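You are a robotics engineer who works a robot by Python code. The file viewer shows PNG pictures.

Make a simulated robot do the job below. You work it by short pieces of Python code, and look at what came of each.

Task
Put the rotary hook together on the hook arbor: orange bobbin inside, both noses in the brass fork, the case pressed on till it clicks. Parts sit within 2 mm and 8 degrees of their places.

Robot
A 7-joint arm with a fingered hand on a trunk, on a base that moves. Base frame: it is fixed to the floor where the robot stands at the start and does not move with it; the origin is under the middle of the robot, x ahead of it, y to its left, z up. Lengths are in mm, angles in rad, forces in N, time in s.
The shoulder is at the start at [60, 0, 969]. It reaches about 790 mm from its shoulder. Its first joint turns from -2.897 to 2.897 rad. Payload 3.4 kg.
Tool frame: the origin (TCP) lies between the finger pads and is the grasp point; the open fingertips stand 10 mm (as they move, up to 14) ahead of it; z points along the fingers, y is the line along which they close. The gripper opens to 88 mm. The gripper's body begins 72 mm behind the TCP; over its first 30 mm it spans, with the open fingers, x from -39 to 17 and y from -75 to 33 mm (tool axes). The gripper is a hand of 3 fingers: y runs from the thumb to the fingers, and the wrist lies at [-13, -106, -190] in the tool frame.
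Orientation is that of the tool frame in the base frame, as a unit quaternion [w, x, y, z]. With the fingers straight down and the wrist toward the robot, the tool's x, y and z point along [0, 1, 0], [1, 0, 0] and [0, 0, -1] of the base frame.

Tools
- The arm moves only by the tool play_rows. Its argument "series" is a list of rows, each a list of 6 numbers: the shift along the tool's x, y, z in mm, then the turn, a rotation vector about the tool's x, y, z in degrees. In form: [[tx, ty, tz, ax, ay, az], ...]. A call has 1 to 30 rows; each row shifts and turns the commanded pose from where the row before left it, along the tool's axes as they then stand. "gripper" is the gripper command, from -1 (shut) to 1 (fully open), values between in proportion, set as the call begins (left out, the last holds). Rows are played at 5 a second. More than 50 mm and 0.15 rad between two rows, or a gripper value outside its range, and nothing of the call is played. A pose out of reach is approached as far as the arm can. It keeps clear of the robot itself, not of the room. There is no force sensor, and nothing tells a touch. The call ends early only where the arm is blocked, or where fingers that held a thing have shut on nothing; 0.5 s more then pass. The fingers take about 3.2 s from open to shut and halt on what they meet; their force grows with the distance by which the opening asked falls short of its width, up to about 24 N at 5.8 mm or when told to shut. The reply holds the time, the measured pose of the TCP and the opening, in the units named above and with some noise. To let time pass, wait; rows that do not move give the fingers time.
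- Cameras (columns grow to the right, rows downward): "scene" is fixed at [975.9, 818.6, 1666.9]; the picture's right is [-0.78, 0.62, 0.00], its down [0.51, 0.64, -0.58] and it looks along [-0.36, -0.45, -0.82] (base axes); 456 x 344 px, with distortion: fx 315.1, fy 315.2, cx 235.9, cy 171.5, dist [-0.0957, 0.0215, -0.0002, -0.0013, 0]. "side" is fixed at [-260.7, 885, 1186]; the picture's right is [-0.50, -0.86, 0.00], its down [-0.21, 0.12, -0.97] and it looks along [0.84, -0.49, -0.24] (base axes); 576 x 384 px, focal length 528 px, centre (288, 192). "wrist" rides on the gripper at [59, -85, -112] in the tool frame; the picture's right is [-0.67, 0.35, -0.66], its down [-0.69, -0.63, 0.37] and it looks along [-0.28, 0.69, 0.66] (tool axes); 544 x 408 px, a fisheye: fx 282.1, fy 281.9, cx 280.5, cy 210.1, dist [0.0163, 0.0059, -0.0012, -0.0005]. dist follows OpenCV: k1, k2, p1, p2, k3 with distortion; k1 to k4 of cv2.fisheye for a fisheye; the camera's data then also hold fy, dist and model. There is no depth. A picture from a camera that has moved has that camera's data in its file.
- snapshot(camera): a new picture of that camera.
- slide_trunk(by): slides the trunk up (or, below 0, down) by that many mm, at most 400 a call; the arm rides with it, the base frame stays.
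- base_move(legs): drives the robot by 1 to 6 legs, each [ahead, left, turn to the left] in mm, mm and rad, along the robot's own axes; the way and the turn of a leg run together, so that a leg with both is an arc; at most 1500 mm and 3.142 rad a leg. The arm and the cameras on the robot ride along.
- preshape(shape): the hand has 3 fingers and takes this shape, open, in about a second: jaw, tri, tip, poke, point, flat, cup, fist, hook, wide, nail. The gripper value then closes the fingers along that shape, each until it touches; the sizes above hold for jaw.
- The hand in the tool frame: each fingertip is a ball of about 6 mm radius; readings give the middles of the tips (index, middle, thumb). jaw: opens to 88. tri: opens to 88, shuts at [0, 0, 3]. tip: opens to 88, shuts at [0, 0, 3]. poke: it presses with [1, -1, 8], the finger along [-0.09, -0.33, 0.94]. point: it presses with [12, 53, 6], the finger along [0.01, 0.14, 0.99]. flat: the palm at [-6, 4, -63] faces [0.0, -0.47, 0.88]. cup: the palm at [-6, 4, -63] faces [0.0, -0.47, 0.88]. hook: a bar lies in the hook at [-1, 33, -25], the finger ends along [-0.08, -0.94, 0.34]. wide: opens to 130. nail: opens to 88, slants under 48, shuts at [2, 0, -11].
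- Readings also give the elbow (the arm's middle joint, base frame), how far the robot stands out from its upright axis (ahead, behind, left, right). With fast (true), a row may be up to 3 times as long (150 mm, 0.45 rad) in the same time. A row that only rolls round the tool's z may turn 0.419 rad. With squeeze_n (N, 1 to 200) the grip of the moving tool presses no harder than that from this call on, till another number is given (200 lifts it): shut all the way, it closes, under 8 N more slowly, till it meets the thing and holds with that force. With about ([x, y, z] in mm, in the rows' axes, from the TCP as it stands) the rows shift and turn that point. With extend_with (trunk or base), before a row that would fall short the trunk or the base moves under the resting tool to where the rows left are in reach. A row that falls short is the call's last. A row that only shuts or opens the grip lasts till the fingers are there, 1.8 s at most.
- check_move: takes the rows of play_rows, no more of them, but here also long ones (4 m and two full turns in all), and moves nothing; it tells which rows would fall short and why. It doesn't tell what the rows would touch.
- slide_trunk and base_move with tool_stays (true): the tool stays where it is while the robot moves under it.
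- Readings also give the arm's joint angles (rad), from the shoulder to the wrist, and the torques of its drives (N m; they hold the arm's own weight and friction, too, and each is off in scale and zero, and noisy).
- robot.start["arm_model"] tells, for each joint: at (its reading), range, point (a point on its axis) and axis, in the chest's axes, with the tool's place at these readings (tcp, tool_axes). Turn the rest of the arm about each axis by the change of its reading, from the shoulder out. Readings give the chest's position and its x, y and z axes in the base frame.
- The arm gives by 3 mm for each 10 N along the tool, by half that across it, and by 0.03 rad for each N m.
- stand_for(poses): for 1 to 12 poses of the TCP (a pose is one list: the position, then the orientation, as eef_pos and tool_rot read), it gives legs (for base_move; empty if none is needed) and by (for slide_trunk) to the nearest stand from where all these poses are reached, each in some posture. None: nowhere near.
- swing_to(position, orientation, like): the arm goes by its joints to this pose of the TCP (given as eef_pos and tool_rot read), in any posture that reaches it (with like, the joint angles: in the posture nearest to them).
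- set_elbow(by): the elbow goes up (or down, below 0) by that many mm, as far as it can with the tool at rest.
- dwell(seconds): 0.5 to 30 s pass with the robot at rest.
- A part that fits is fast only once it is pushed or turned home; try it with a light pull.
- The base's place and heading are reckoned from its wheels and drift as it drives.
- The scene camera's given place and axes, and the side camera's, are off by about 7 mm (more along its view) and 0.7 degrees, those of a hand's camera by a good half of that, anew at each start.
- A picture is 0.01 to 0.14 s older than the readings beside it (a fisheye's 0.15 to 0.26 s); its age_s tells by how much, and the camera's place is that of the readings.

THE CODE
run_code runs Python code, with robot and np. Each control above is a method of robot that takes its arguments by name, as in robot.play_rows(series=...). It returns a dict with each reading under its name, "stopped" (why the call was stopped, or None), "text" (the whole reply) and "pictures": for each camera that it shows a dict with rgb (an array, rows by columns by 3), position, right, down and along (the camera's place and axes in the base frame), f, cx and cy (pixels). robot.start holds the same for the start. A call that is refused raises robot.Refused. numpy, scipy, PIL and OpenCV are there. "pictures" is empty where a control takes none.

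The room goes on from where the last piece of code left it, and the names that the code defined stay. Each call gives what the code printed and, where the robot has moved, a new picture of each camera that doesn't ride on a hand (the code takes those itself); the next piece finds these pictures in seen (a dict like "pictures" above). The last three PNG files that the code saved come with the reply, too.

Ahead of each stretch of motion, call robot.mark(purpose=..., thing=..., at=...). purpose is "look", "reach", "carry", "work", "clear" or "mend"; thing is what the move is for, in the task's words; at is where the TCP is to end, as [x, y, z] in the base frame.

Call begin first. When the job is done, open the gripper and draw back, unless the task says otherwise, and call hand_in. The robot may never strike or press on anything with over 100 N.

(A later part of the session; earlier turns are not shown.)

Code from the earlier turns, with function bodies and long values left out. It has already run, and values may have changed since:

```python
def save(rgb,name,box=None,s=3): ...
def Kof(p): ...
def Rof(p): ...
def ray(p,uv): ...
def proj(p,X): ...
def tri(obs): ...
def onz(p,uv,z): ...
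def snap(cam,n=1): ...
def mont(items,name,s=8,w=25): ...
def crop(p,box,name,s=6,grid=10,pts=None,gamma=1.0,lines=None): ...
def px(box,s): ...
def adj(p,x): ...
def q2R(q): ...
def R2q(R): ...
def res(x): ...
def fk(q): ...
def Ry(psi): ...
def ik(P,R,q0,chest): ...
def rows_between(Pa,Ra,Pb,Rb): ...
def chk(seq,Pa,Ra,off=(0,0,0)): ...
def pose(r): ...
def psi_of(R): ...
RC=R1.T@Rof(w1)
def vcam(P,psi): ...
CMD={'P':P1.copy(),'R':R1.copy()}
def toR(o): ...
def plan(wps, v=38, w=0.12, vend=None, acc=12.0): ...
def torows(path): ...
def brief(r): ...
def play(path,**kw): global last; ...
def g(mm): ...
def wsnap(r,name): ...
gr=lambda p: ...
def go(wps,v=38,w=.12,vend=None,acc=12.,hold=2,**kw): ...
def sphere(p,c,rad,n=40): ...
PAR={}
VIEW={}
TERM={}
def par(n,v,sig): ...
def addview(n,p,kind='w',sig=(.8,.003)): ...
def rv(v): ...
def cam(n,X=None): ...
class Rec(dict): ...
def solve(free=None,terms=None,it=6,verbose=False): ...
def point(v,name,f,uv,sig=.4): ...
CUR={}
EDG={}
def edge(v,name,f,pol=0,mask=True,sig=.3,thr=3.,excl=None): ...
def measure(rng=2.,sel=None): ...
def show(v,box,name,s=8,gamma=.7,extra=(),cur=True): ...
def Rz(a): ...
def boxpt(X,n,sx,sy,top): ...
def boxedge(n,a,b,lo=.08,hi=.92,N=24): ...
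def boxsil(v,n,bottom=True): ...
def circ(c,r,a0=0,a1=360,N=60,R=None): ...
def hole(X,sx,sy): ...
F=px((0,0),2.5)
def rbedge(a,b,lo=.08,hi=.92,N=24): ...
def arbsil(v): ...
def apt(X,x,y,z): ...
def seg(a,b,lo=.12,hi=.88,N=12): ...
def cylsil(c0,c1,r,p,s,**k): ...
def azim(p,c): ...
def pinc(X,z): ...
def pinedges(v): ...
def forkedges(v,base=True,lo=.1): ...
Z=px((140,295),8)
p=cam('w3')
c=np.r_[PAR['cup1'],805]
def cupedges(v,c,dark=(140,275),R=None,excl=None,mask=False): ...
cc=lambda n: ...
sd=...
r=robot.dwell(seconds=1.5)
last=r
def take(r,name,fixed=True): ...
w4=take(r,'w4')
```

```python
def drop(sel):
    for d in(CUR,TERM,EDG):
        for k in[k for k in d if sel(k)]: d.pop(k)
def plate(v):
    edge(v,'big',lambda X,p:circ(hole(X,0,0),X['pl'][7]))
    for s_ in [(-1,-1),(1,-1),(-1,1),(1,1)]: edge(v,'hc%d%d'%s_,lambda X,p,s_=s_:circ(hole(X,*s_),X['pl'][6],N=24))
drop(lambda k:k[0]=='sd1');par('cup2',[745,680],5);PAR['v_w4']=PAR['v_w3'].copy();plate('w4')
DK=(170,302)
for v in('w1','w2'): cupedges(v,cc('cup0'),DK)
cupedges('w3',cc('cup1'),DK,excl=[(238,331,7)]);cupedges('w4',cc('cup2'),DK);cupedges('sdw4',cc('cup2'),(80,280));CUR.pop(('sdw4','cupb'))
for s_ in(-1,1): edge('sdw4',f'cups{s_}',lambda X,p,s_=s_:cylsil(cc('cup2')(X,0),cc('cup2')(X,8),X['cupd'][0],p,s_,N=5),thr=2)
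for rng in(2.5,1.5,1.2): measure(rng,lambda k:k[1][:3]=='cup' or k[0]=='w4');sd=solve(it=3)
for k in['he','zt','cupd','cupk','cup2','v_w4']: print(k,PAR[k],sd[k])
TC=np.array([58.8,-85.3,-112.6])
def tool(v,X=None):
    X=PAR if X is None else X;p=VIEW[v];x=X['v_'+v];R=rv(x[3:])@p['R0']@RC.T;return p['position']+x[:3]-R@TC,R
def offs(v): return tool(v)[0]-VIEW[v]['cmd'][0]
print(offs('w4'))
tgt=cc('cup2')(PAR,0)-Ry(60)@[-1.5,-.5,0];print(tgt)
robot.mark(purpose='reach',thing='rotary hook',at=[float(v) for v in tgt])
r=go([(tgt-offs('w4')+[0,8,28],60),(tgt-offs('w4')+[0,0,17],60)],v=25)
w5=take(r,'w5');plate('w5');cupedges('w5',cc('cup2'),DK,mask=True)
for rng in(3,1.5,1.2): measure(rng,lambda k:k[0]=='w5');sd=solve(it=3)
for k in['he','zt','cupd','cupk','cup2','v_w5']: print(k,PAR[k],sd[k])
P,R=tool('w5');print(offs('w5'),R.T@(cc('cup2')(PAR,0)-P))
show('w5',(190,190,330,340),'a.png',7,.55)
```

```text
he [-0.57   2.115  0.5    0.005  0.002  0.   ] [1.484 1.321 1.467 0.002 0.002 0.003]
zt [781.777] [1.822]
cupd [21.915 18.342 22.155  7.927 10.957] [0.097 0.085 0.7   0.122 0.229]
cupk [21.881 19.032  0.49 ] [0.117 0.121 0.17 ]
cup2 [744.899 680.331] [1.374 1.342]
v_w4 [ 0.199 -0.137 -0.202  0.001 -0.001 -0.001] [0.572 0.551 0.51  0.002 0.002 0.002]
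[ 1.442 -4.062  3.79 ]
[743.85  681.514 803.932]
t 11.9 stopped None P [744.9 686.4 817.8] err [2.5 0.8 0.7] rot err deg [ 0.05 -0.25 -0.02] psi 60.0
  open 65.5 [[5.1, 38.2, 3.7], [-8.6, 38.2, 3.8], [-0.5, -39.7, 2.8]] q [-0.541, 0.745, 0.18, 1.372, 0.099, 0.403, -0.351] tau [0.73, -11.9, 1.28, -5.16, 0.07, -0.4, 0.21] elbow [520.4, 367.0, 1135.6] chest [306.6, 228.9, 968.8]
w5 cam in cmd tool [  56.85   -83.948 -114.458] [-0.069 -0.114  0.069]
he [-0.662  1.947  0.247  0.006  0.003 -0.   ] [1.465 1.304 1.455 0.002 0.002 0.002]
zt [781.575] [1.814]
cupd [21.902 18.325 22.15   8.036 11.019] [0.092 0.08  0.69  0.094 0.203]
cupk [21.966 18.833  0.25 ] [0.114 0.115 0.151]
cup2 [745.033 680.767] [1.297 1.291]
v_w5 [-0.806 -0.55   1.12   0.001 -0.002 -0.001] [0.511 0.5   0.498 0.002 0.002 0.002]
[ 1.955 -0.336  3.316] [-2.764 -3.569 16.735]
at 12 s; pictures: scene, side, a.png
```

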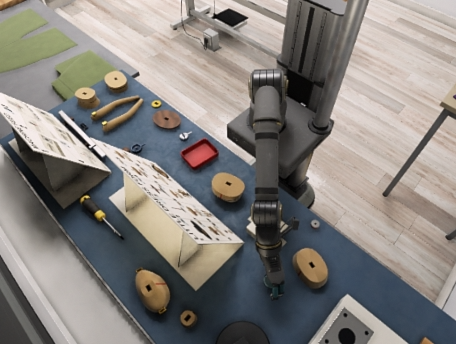

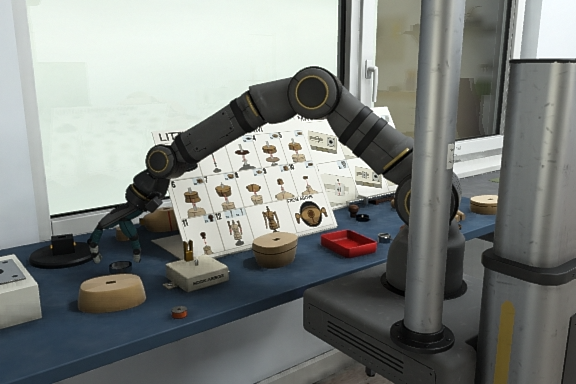

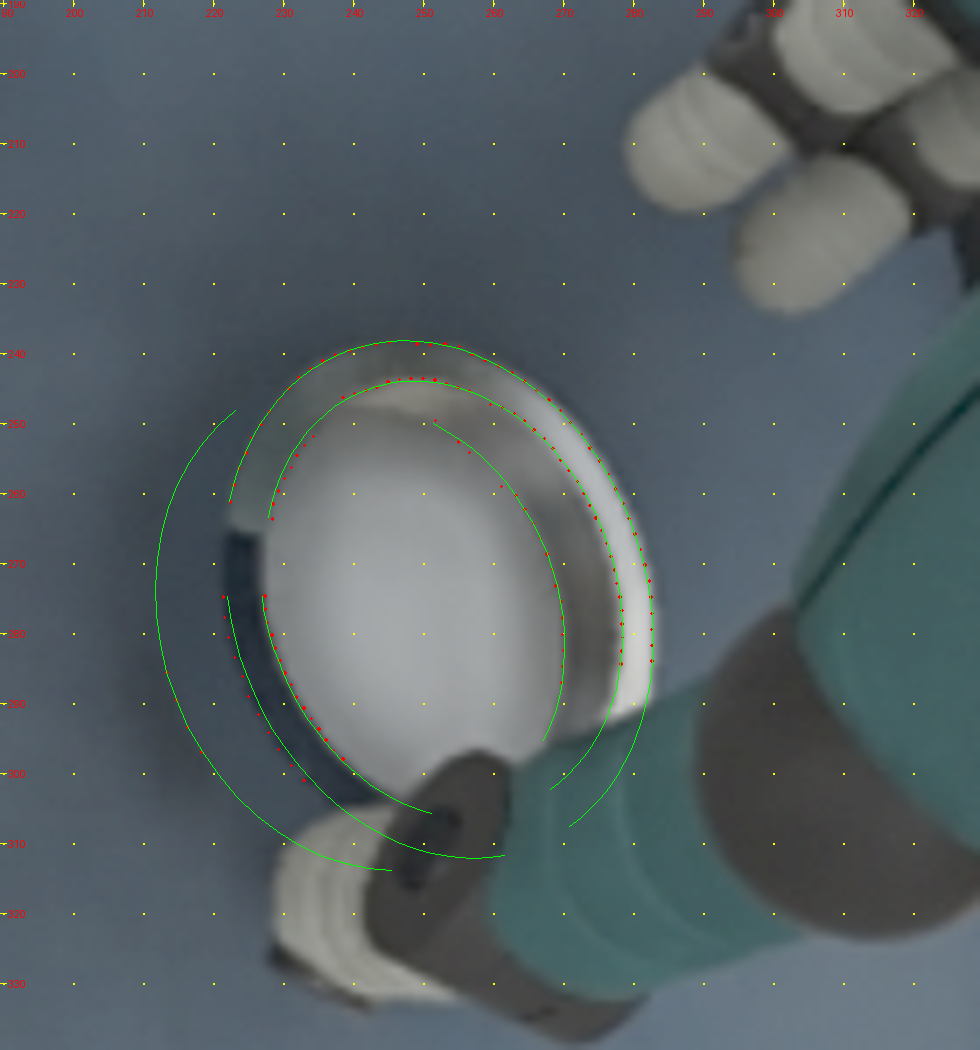

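```python
def fitview(v,rngs=(3,1.5,1.2),free=None):
    for rng in rngs: measure(rng,lambda k:k[0]==v);sd=solve(free,it=3)
    return sd
r=go([(CMD['P']+CMD['R']@[-1.3,-3.3,16.2],60)],v=8,acc=6,vend=4,gripper=g(55),hold=3)
w6=take(r,'w6');plate('w6');cupedges('w6',cc('cup2'),DK,mask=True,excl=[(245,303,14),(284,222,12),(298,235,12)])
sd=fitview('w6')
for k in['he','zt','cupd','cupk','cup2','v_w6']: print(k,PAR[k],sd[k])
P,R=tool('w6');print(offs('w6'),R.T@(cc('cup2')(PAR,0)-P))
show('w6',(190,190,330,340),'a.png',7,.55)
p=cam('sdw6');crop(p,(85,225,155,285),'b.png',12,gamma=.6,lines=[sphere(p,P+R@f,6) for f in r['fingertips']]+[proj(p,circ(cc('cup2')(PAR,0),21.9))])
```

```text
t 13.2 stopped None P [743.4 680.9 801.1] err [ 1.5 -1.2  0.2] rot err deg [-0.06 -0.22 -0.13] psi 59.9
  open 56.1 [[5.1, 33.1, 3.1], [-8.5, 31.8, 3.3], [0.5, -35.4, 2.1]] q [-0.527, 0.761, 0.19, 1.408, 0.101, 0.356, -0.367] tau [0.74, -12.36, 1.59, -5.01, 0.09, -0.43, 0.19] elbow [526.5, 371.5, 1135.8] chest [306.6, 228.8, 968.8]
w6 cam in cmd tool [  56.396  -87.487 -113.458] [-0.123 -0.167 -0.021]
he [-0.605  1.89   0.382  0.006  0.003 -0.001] [1.456 1.295 1.449 0.002 0.002 0.002]
zt [781.604] [1.807]
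cupd [21.928 18.334 22.104  7.994 10.956] [0.089 0.078 0.685 0.078 0.159]
cupk [22.106 18.507 -0.041] [0.112 0.111 0.135]
cup2 [745.285 680.586] [1.26  1.262]
v_w6 [-0.181  0.684 -0.223  0.001  0.001  0.001] [0.454 0.438 0.514 0.002 0.002 0.002]
[ 1.011 -2.529  0.759] [-1.552  2.102 -2.004]
at 13 s; pictures: scene, side, a.png, b.png
```

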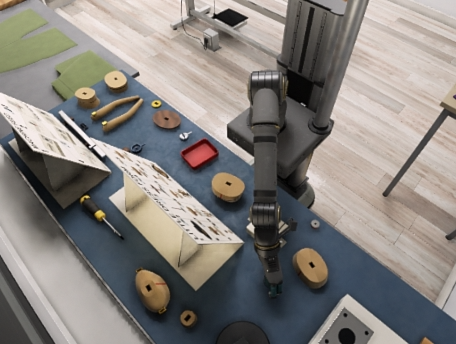

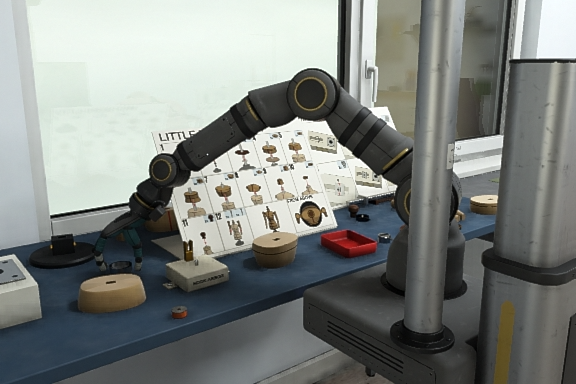

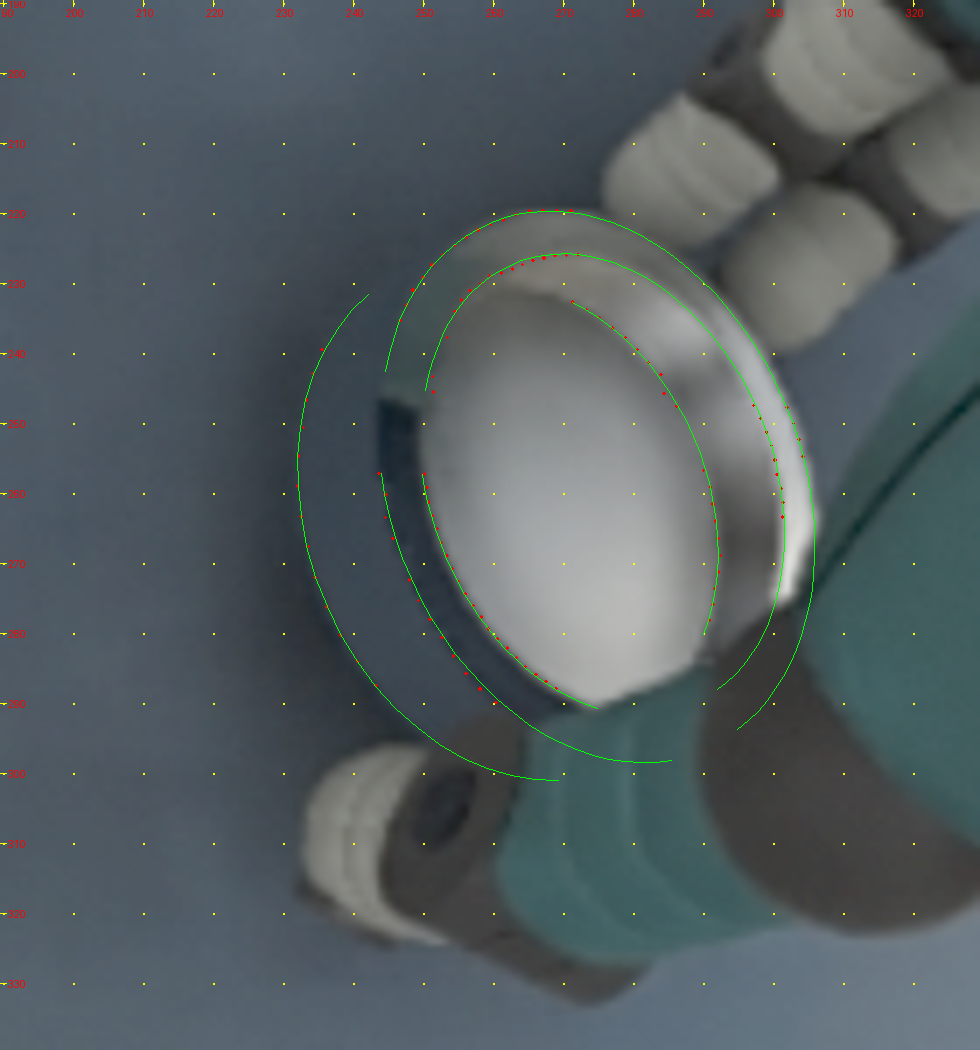

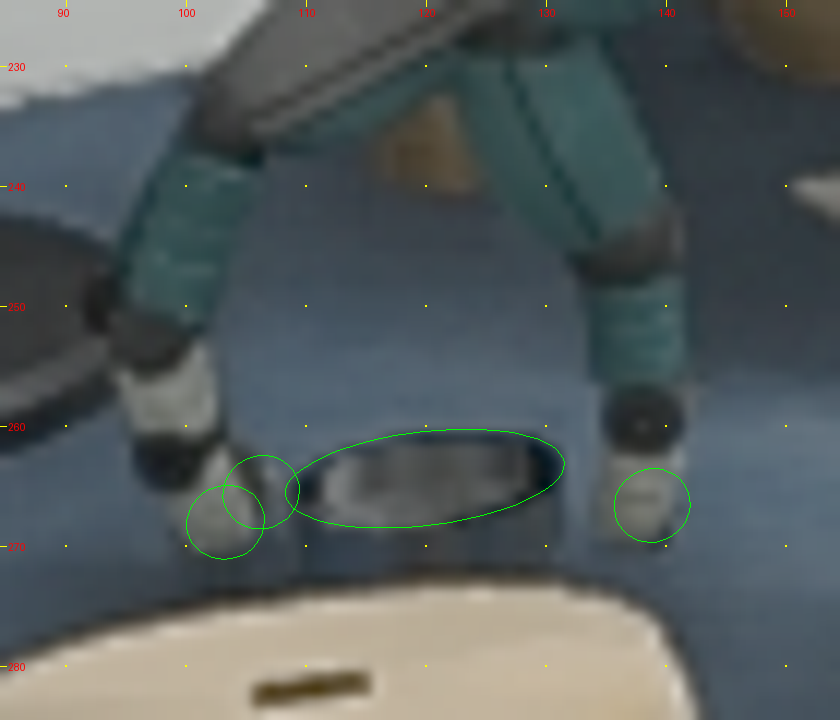

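```python
r=go([(CMD['P']+CMD['R']@[0,1.5,0],60)],v=8,acc=6,vend=4,gripper=-1,squeeze_n=10,hold=6)
w7=take(r,'w7');plate('w7')
def held(n,v):
    # part fixed in the hand: top centre in tool axes, and tilt
    def c(X,dz):
        P,R=tool(v,X);return P+R@(X[n][:3]+rv([X[n][3],X[n][4],0])@[0,0,dz])
    def RR(X,psi0):
        P,R=tool(v,X);return R@rv([X[n][3],X[n][4],0])@Ry(psi0).T
    return c,RR
par('cuph',[-1.5,0,-2,0,0],[3,3,1,.05,.05])
c,RR=held('cuph','w7');cupedges('w7',c,DK,R=lambda X,RR=RR:RR(X,60),mask=True,excl=[(250,298,18),(280,222,10),(295,238,10)])
sd=fitview('w7',(4,2,1.2))
for k in['cupd','cuph','v_w7']: print(k,PAR[k],sd[k])
P,R=tool('w7');print(offs('w7'),c(PAR,0))
show('w7',(190,190,330,340),'a.png',7,.55)
p=cam('sdw7');crop(p,(85,225,155,285),'b.png',12,gamma=.6,lines=[sphere(p,P+R@f,6) for f in r['fingertips']]+[proj(p,circ(c(PAR,0),21.9))])
```

```text
t 14.8 stopped None P [744.2 681.6 800.9] err [ 1.6 -1.8 -0. ] rot err deg [-0.06 -0.22 -0.13] psi 59.9
  open 35.5 [[4.8, 22.5, 3.2], [-8.6, 21.4, 3.7], [0.1, -27.8, 1.9]] q [-0.527, 0.766, 0.19, 1.396, 0.101, 0.363, -0.367] tau [0.86, -12.31, 1.64, -4.98, 0.1, -0.4, 0.09] elbow [524.5, 370.1, 1130.5] chest [306.6, 228.8, 968.8]
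w7 cam in cmd tool [  56.707  -86.048 -114.058] [-0.163 -0.156  0.093]
cupd [21.922 18.325 22.156  8.007 10.969] [0.086 0.075 0.679 0.07  0.147]
cuph [-0.957 -0.093 -1.839  0.006  0.006] [1.147 1.197 0.879 0.005 0.006]
v_w7 [ 0.262 -0.086 -0.194  0.     0.    -0.001] [0.637 0.745 0.609 0.002 0.003 0.002]
[ 1.963 -2.045  1.378] [745.375 680.768 804.162]
at 15 s; pictures: scene, side, a.png, b.png
```

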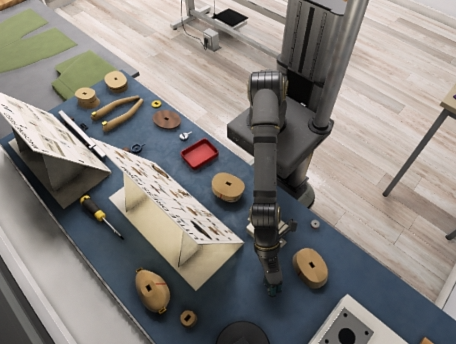

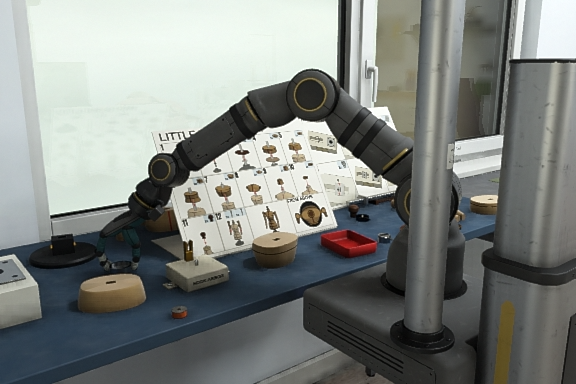

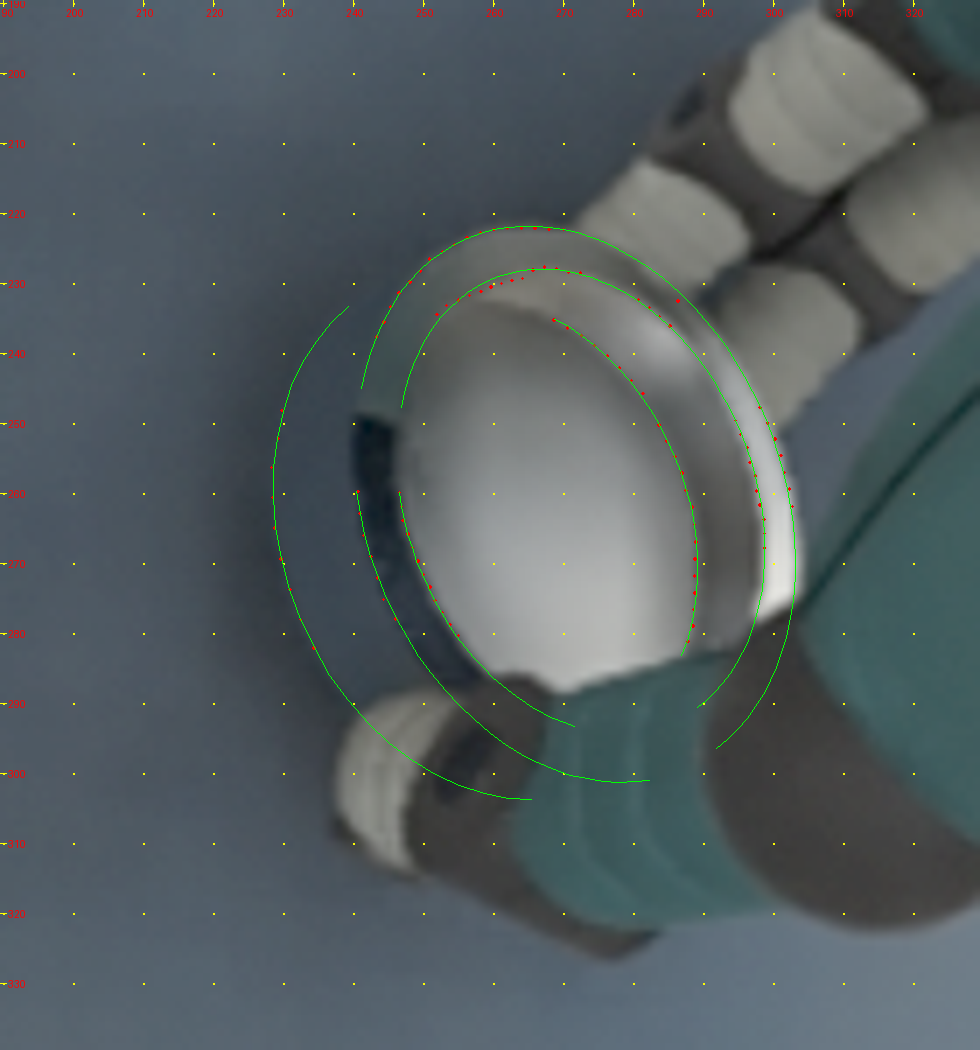

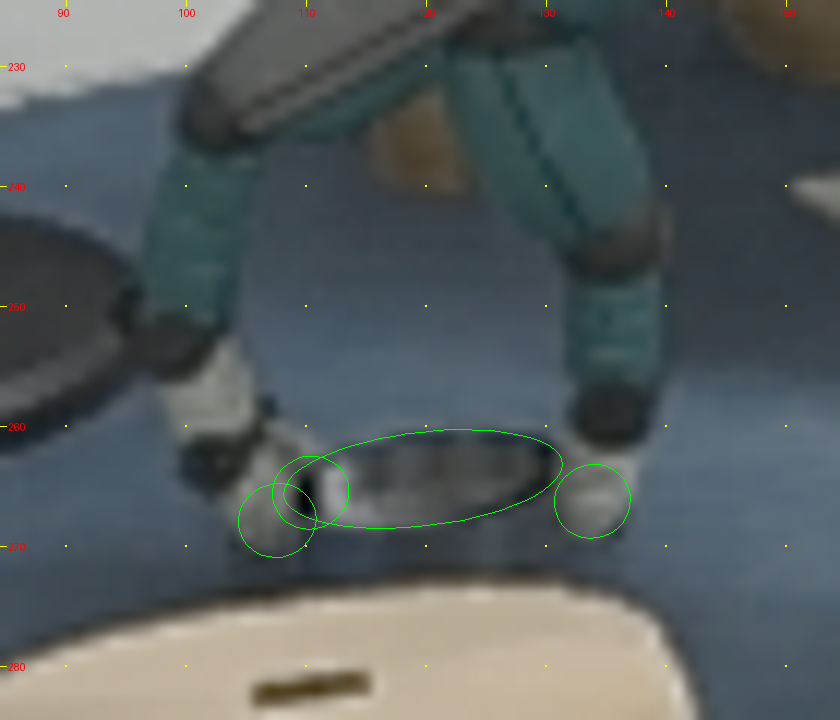

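```python
TERM[('w7','ontable')]=(lambda X,c=c:np.array([c(X,0)[2]-X['zt'][0]-X['cupd'][2]]),.3,1.);solve(it=3)
pc=pinc(PAR,0);print(pc,PAR['cuph'])
tgt=np.r_[pc[:2],870]-Ry(85)@PAR['cuph'][:3]-[1.5,-1,1.5]
robot.mark(purpose='carry',thing='rotary hook',at=[float(pc[0]),float(pc[1]),831])
P=CMD['P']
r=go([(P+[0,0,30],60),(P+[-25,-20,75],66),(tgt+[0,25,14],82),(tgt,85)],v=30,acc=10,vend=6,hold=3)
w8=take(r,'w8');save(w8['rgb'],'a.png',None,2.5)
crop(cam('sdw8'),(150,190,250,300),'b.png',9,gamma=.7)
```

```text
[652.124 557.062 811.183] [-0.946 -0.121 -1.848  0.006  0.006]
t 17.7 stopped None P [648.4 557.5 869.2] err [-1.3 -0.8  2.5] rot err deg [-0.11  0.12 -0.16] psi 84.8
  open 35.5 [[4.8, 22.5, 3.2], [-8.6, 21.4, 3.7], [0.1, -27.8, 1.9]] q [0.066, 0.248, 0.616, 2.0, 0.62, 0.572, -1.3] tau [0.77, -7.52, 1.21, -4.51, 0.24, -0.15, 0.19] elbow [455.7, 262.3, 1213.6] chest [306.5, 228.5, 968.3]
w8 cam in cmd tool [  59.192  -86.352 -116.948] [-0.138  0.167 -0.14 ]
at 18 s; pictures: scene, side, a.png, b.png
```

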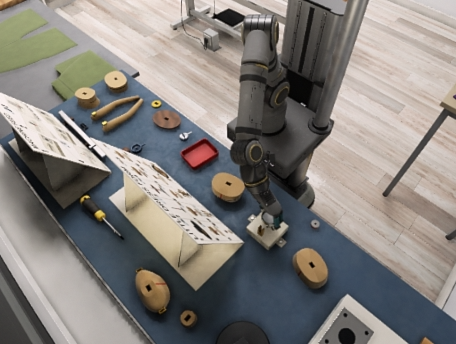

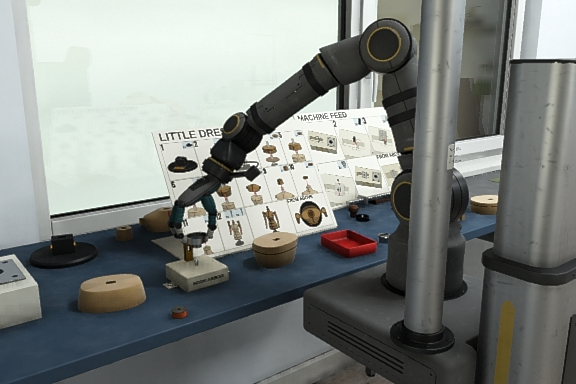

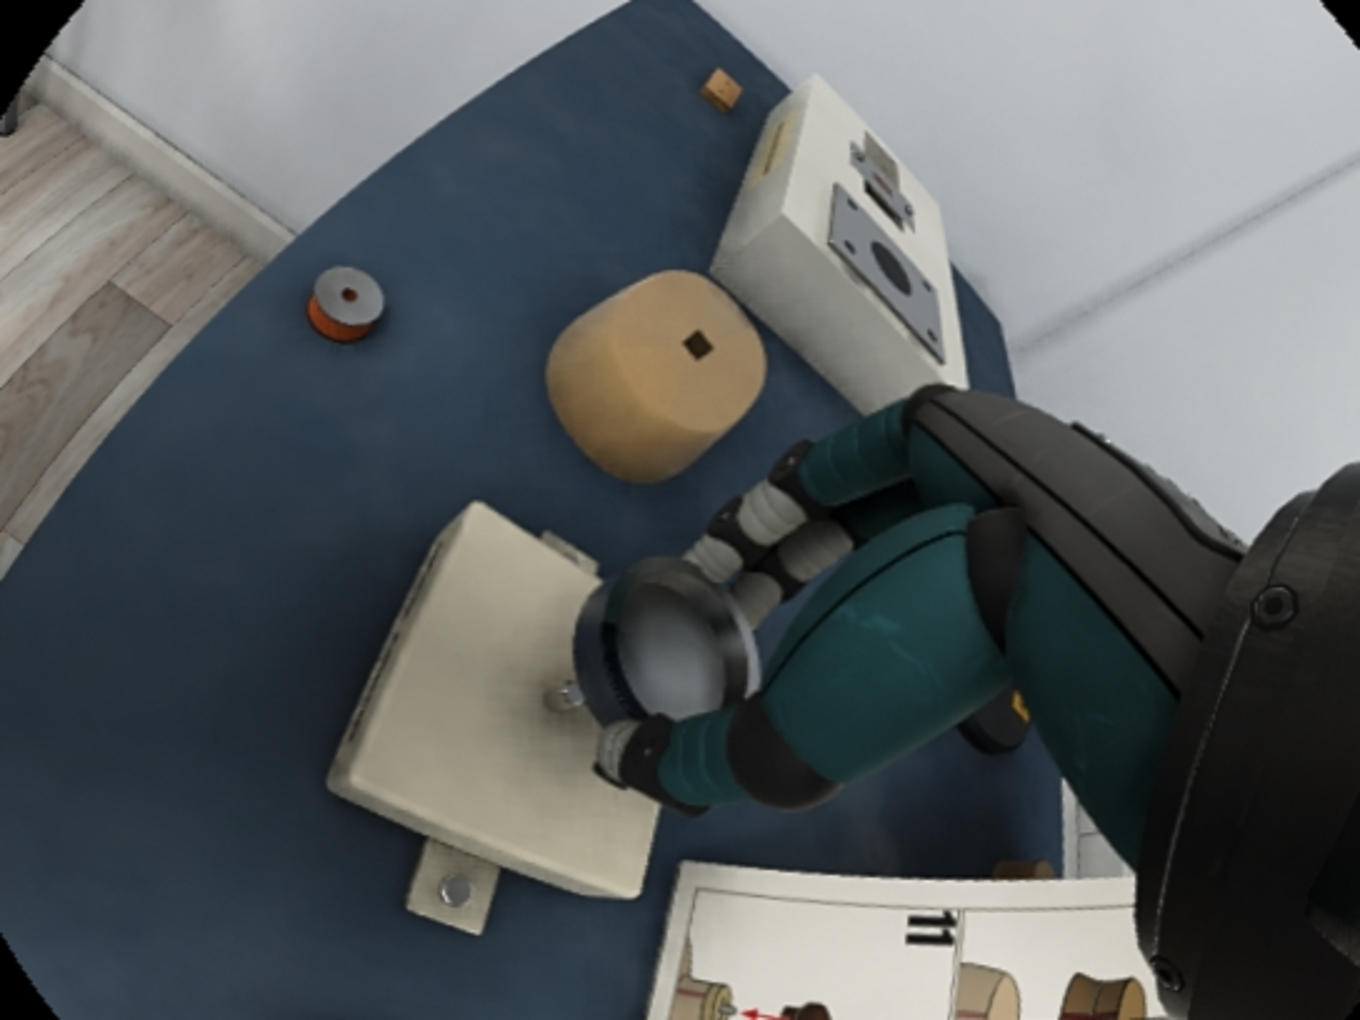

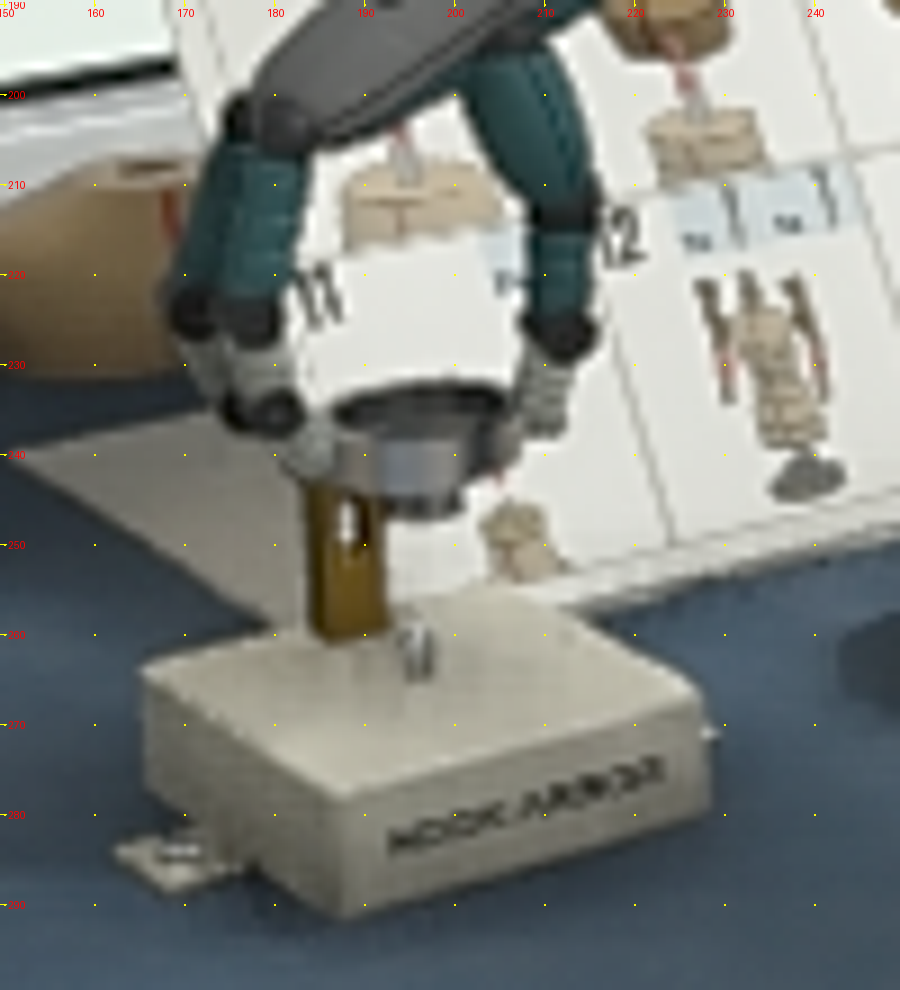

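```python
par('bobd',[13,11,2.6],[2,2,1]);par('bob0',PAR['p_bob'][:2],4);par('hub',[10],2)
par('tab',[66,10,3],[4,3,1.5])
def bobedges(v,c,mask=True,excl=None,R=None):
    az=azim(cam(v),c(PAR,0));RR=(lambda X:None) if R is None else R
    edge(v,'bobo',lambda X,p:circ(c(X,0),X['bobd'][0],N=40,R=RR(X)),thr=4,mask=mask,excl=excl)
    if v[0]=='w': edge(v,'bobh',lambda X,p:circ(c(X,0),X['bobd'][2],N=16,R=RR(X)),thr=4,mask=mask,excl=excl)
    if v not in('w2','sc0'): edge(v,'bobb',lambda X,p:circ(c(X,X['bobd'][1]),X['bobd'][0],az-70,az+70,16,R=RR(X)),thr=3,sig=.8,mask=mask,excl=excl)
cb=lambda X,dz:np.r_[X['bob0'],X['zt'][0]+X['bobd'][1]-dz]
def tabedges(v,sides):
    tp=lambda X,sx,y,s:apt(X,sx*X['tab'][1],s*y,X['zt'][0]-X['arb'][5]+X['tab'][2])
    c=Rz(PAR['arb'][2]).T@(cam(v)['position']-apt(PAR,0,0,0))
    for s in sides:
        dn=lambda X,vis:np.array([0,0,-X['tab'][2]*vis])
        edge(v,f'tabe{s}',lambda X,p,s=s:seg(tp(X,-1,X['tab'][0],s),tp(X,1,X['tab'][0],s),N=8)+dn(X,c[1]*s>66),thr=8)
        for sx in(-1,1): edge(v,f'tabs{s}{sx}',lambda X,p,s=s,sx=sx:seg(tp(X,sx,54,s),tp(X,sx,X['tab'][0],s),N=6)+dn(X,c[0]*sx>10),thr=8)
v='w8';VIEW[v]['excl']=[(266,262,42)]
point(v,'wood2',lambda X:X['p_wood2'],F(697,345),.5);point(v,'bob',lambda X:X['p_bob'],F(349,295),.5)
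arbsil(v);plate(v);pinedges(v);CUR.pop((v,'pint'))
p=cam(v);print([Rz(PAR['arb'][2]).T@(onz(p,uv,783)-apt(PAR,0,0,0)) for uv in(F(404,908),F(482,937))])
tabedges('w8',[-1]);tabedges('w2',[1])
for u in('w2','w8','sd0','sc0'): bobedges(u,cb)
for rng in(3,1.5,1.2): measure(rng,lambda k:k[0]==v or k[1][:3] in('bob','tab'));sd=solve(it=3)
def cupheld(v,side=True):
    c,RR=held('cuph2',v);ex=VIEW[v].get('excl');R_=lambda X:RR(X,85)
    cupedges(v,c,(195,327),R=R_,mask=False,excl=[(250,298,18),(280,222,10),(295,238,10),(275,300,22),(300,290,18)])
    if side:
        s='sd'+v;az=azim(cam(s),c(PAR,0))
        edge(s,'cupo',lambda X,p:circ(c(X,0),X['cupd'][0],az+125,az+235,16,R=R_(X)),thr=6)
        for s_ in(-1,1): edge(s,f'hub{s_}',lambda X,p,s_=s_:cylsil(c(X,18),c(X,22),X['hub'][0],p,s_,N=3),thr=6)
        edge(s,'hubb',lambda X,p:circ(c(X,X['cupd'][2]),X['hub'][0],az-60,az+60,8,R=R_(X)),thr=6)
    return c,R_
par('cuph2',PAR['cuph'],[3,3,3,.05,.05]);TERM[('x','cuph')]=(lambda X:(X['cuph2']-X['cuph'])/[.5,.5,.5,.03,.03],1,1.)
c,R_=cupheld('w8')
for rng in(2.5,1.5,1.2): measure(rng,lambda k:k[0] in(v,'sd'+v));sd=solve(it=3)
for k in['he','zt','arb','rb','pin','pinxy','tab','bobd','bob0','cupd','hub','cuph','cuph2','v_w8']: print(k,PAR[k],sd[k])
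print('offs',offs(v),'hub bottom rel pin base',c(PAR,PAR['cupd'][2])-pinc(PAR,0),'top',c(PAR,0)-pinc(PAR,0))
show(v,(120,190,320,385),'a.png',6,.6);show('sd'+v,(170,220,225,275),'b.png',16,.8,extra=[circ(c(PAR,0),21.9),circ(pinc(PAR,0),3.5)])
show('sc'+v,(240,195,295,250),'c.png',16,.7,extra=[circ(c(PAR,0),21.9),circ(c(PAR,11),21.9)])
```

```text
[array([-12.42 , -65.34 , -28.183]), array([ 12.686, -65.852, -28.183])]
he [-0.607  1.651 -0.777  0.005  0.003  0.   ] [0.855 0.859 0.923 0.002 0.002 0.002]
zt [782.557] [0.968]
arb [650.96  556.958   0.137  45.024  45.    811.479] [0.898 0.91  0.003 0.156 2.    0.952]
rb [2.687] [0.461]
pin [ 3.518 11.007  2.671] [0.088 0.691 0.381]
pinxy [0.142 0.11 ] [0.121 0.11 ]
tab [66.787 11.068  4.964] [0.192 0.134 0.556]
bobd [12.665 10.435  2.778] [0.048 0.281 0.074]
bob0 [523.942 636.534] [0.918 0.927]
cupd [21.987 18.387 21.774  8.051 11.025] [0.078 0.068 0.418 0.062 0.13 ]
hub [9.949] [0.633]
cuph [-0.75  -0.404 -1.703  0.005  0.004] [0.84  0.888 0.837 0.004 0.005]
cuph2 [-0.819 -0.224 -1.602  0.007 -0.002] [0.834 0.878 0.862 0.005 0.005]
v_w8 [ 0.295 -0.326 -0.529 -0.002 -0.001  0.001] [0.635 0.613 0.437 0.001 0.002 0.001]
offs [-0.242 -1.909  3.385] hub bottom rel pin base [-0.848 -1.275 38.388] top [-0.837 -1.02  60.161]
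at 18 s; pictures: a.png, b.png, c.png
```

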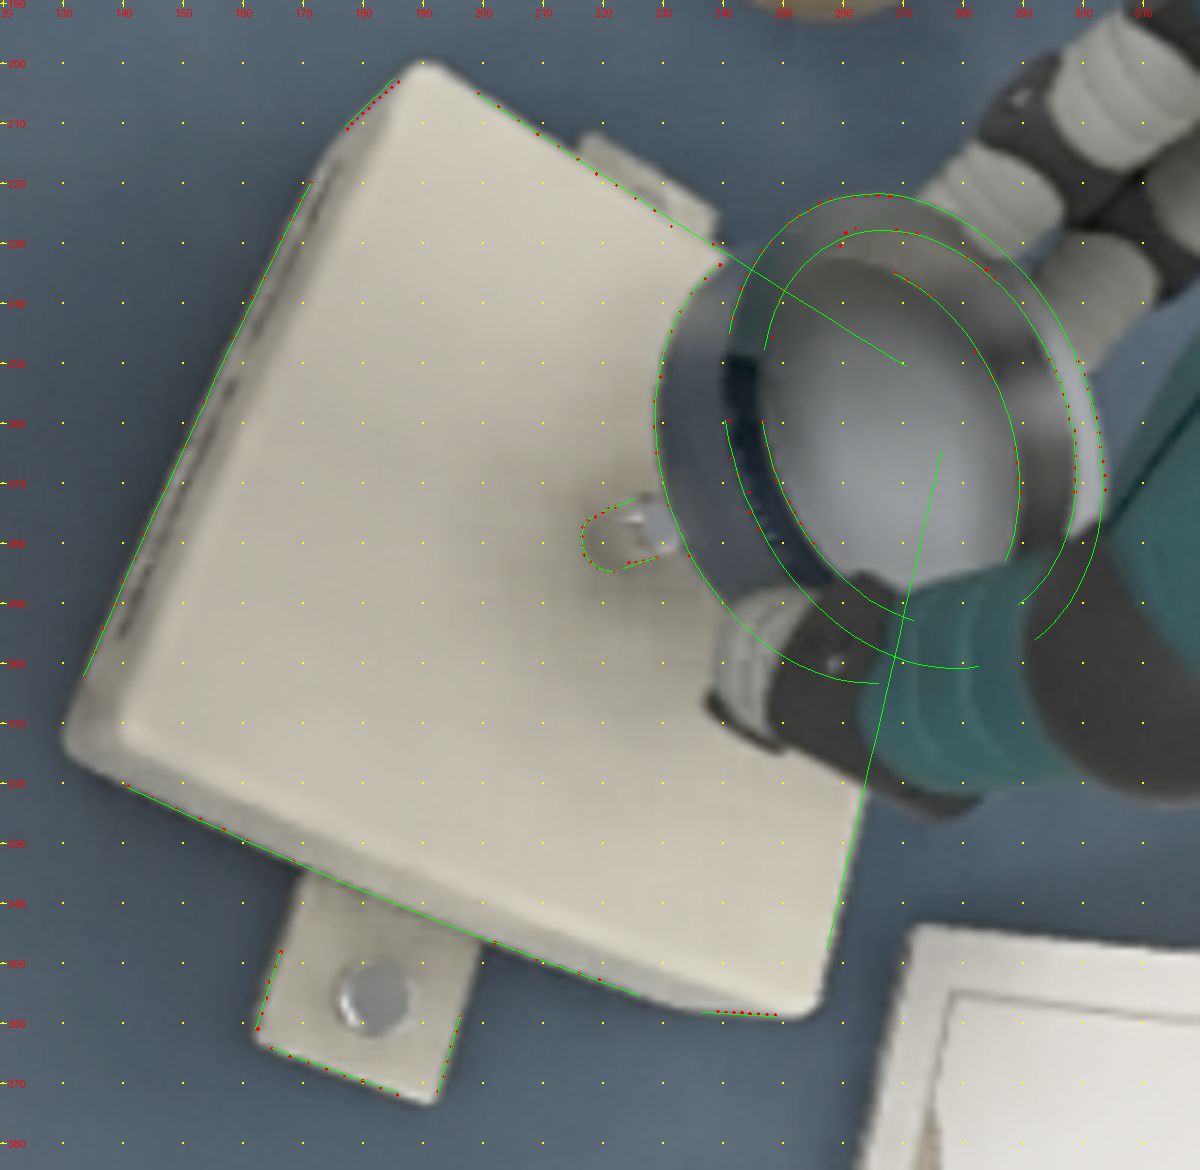

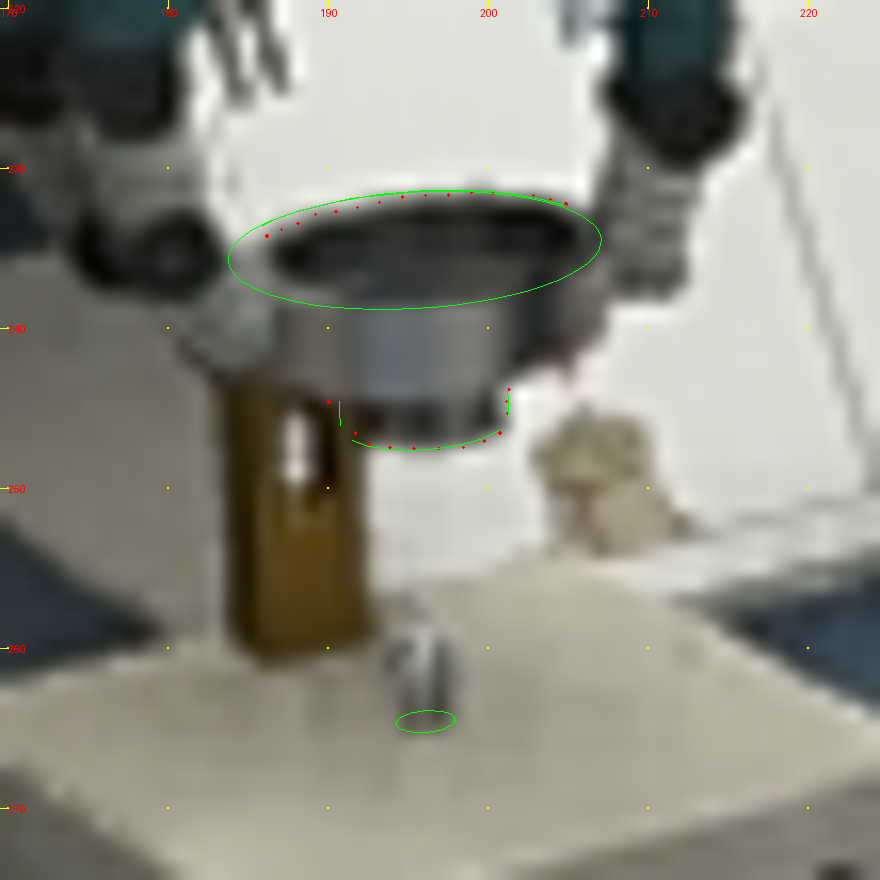

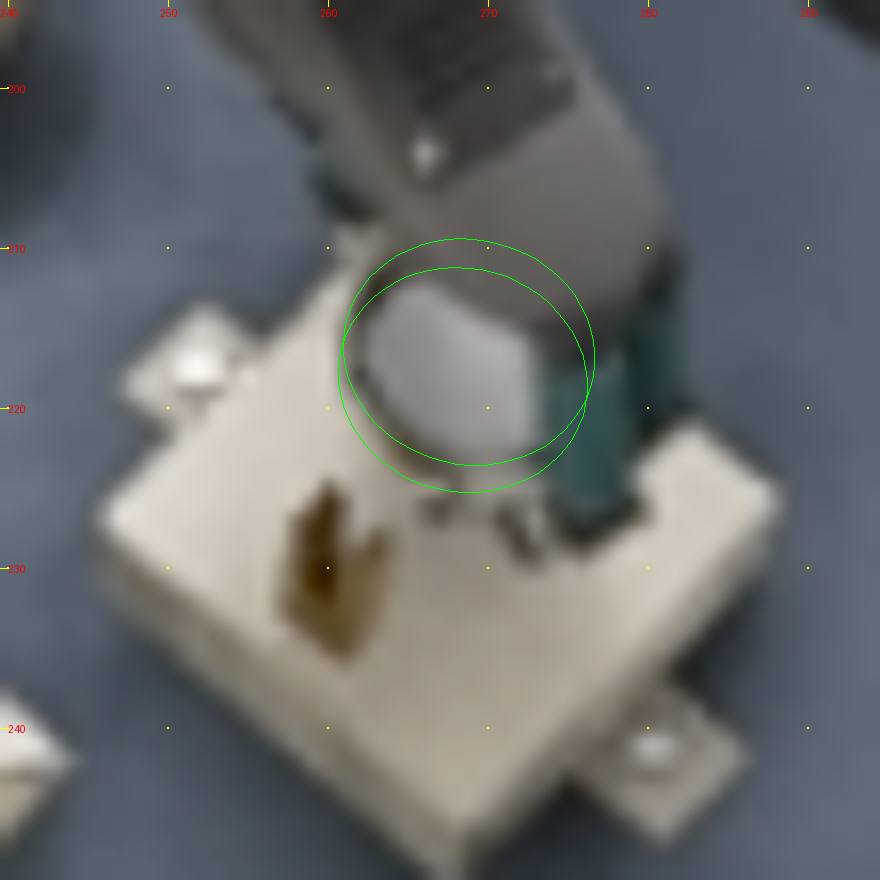

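```python
def step(d,psi=None,v=8,hold=3,vend=3,**kw):
    R=CMD['R'] if psi is None else psi
    return go([(CMD['P']+np.array(d,float),R)],v=v,acc=min(v,6),vend=min(v,vend),hold=hold,**kw)
def cupcheck(v,img=True):
    take(last,v);VIEW[v]['excl']=[(266,262,42)];arbsil(v);plate(v);tabedges(v,[-1]);bobedges(v,cb)
    fitview(v,free=['v_'+v])
    par('h_'+v,PAR['cuph2'],[1,1,.7,.05,.05]);c,RR=held('h_'+v,v)
    cupedges(v,c,(195,327),R=lambda X:RR(X,85),mask=False,excl=[(250,298,18),(280,222,10),(295,238,10),(275,300,22),(300,290,18)])
    fitview(v,(2.5,1.2),free=['v_'+v,'h_'+v])
    print('in hand',PAR['h_'+v]-PAR['cuph2'],'v',PAR['v_'+v]);print('offs',offs(v),'hub',c(PAR,PAR['cupd'][2])-pinc(PAR,0),'top',c(PAR,0)-pinc(PAR,0))
    if img: show(v,(120,160,330,385),'a.png',5,.6);show('sd'+v,(170,225,225,280),'b.png',16,.8,extra=[circ(c(PAR,0),21.9),circ(c(PAR,21.8),10)])
    return c(PAR,PAR['cupd'][2])-pinc(PAR,0)
step([.85,1.25,-23.5]);e=cupcheck('w9')
```

```text
t 19.4 stopped None P [649.5 557.  844.1] err [-1.  -2.5  0.9] rot err deg [-0.11  0.12 -0.16] psi 84.8
  open 35.5 [[4.8, 22.5, 3.2], [-8.6, 21.4, 3.7], [0.1, -27.8, 1.9]] q [0.068, 0.312, 0.621, 2.019, 0.63, 0.504, -1.351] tau [0.12, -6.78, 1.84, -4.7, 0.17, -0.02, 0.19] elbow [468.9, 262.7, 1209.2] chest [306.5, 228.5, 968.3]
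w9 cam in cmd tool [  58.716  -87.766 -115.148] [-0.258  0.168 -0.102]
in hand [-0.185 -0.084 -0.1    0.002  0.002] v [ 0.238 -0.995  0.345 -0.    -0.001 -0.001]
offs [ 0.112 -4.156  2.405] hub [ 0.492 -2.415 14.01 ] top [ 0.544 -2.116 35.782]
at 19 s; pictures: scene, side, a.png, b.png
```

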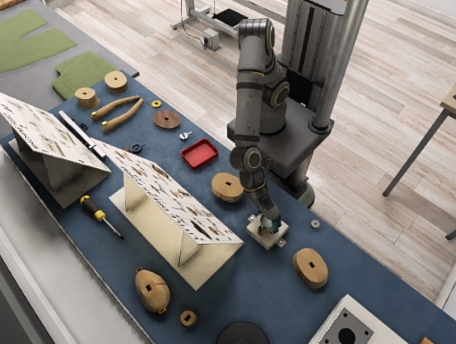

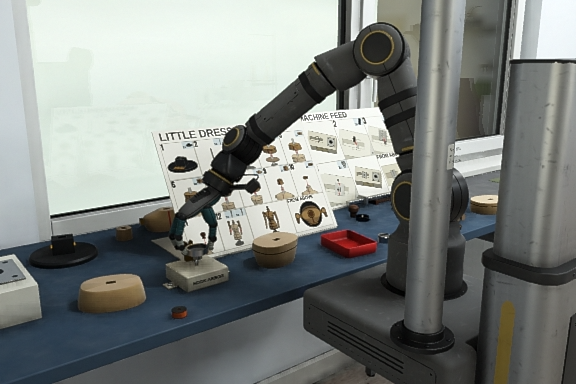

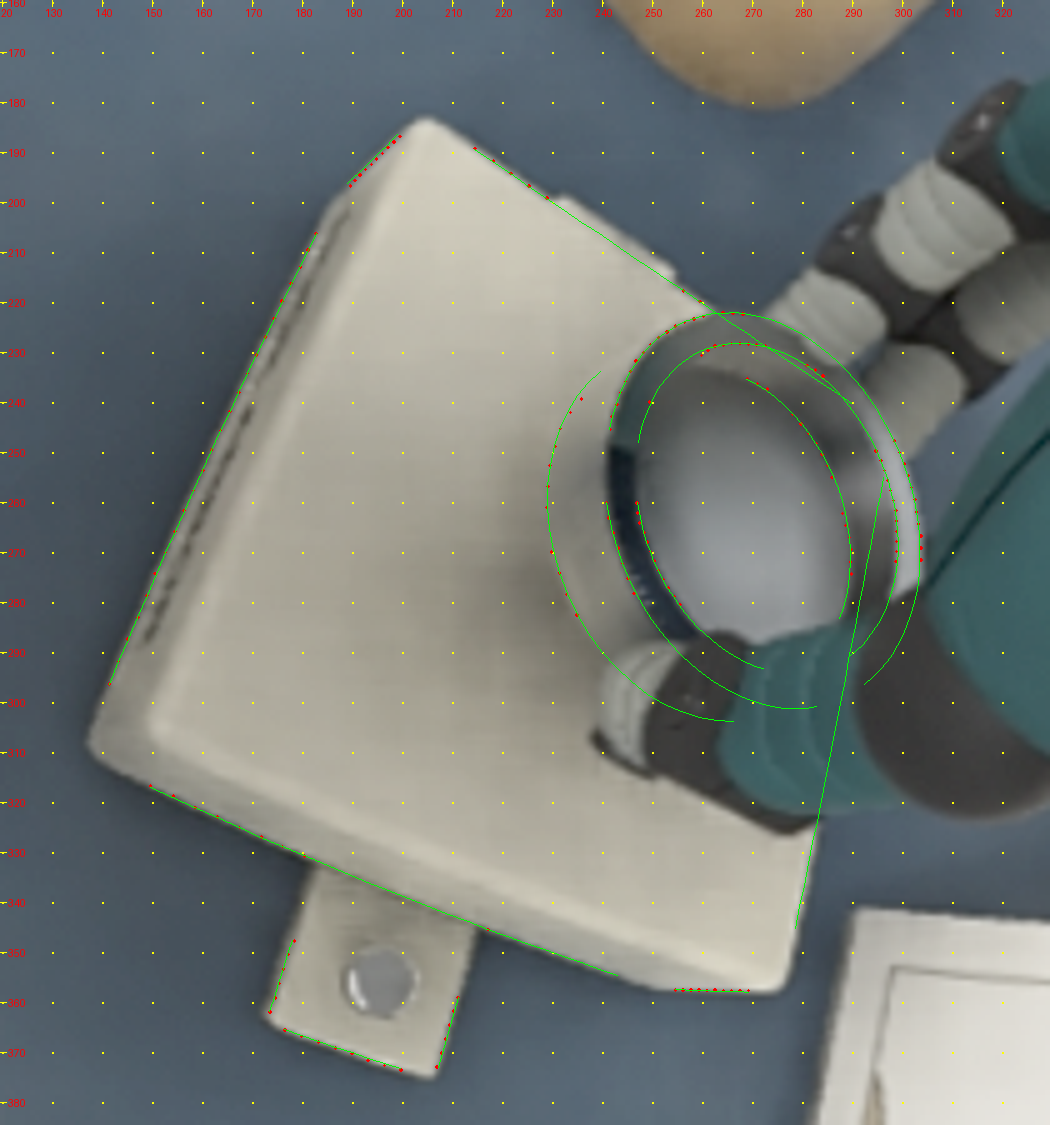

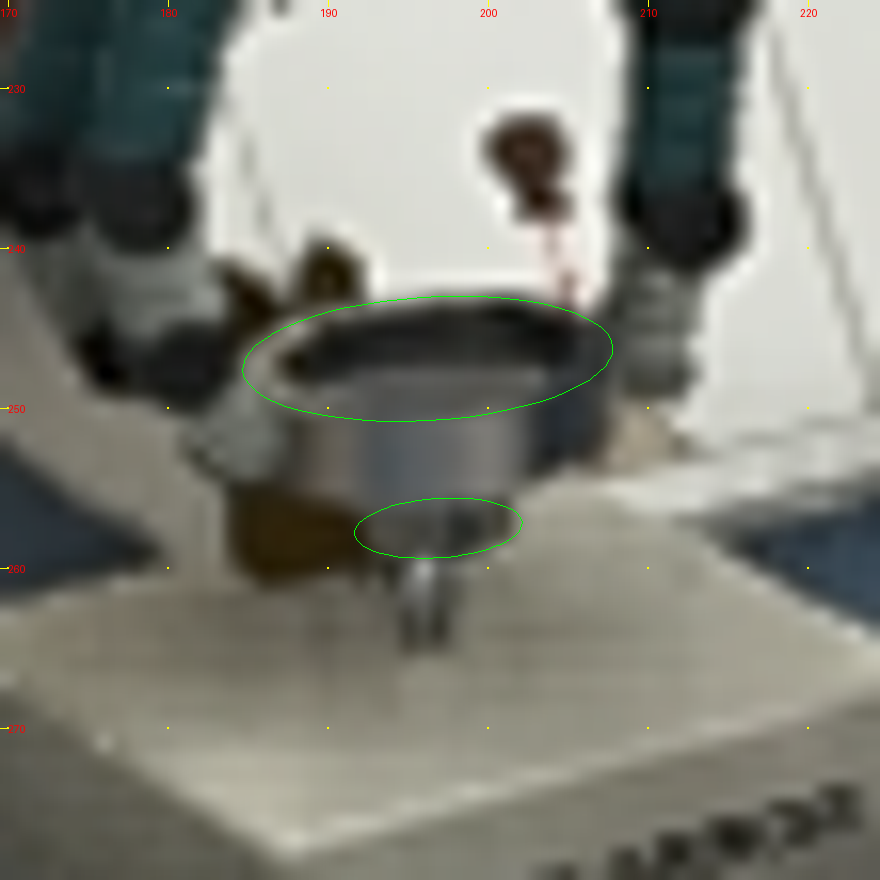

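```python
step([-.5,2.4,-1.5]);e=cupcheck('w10')
```

```text
t 20.3 stopped None P [650.6 559.3 843.4] err [ 0.6 -2.6  1.7] rot err deg [-0.11  0.12 -0.16] psi 84.8
  open 35.5 [[4.8, 22.5, 3.2], [-8.6, 21.4, 3.7], [0.1, -27.8, 1.9]] q [0.058, 0.323, 0.618, 2.012, 0.623, 0.497, -1.342] tau [0.83, -7.11, 1.96, -4.62, 0.28, -0.14, 0.16] elbow [472.1, 262.6, 1204.2] chest [306.5, 228.6, 968.3]
w10 cam in cmd tool [  57.101  -86.722 -116.148] [-0.23   0.129 -0.111]
in hand [-0.191 -0.056 -0.084  0.     0.003] v [-0.313 -1.232 -0.458 -0.001 -0.001 -0.   ]
offs [ 1.23  -3.481  2.592] hub [ 1.082  0.714 12.68 ] top [ 1.17   0.986 34.452]
at 20 s; pictures: scene, side, a.png, b.png
```

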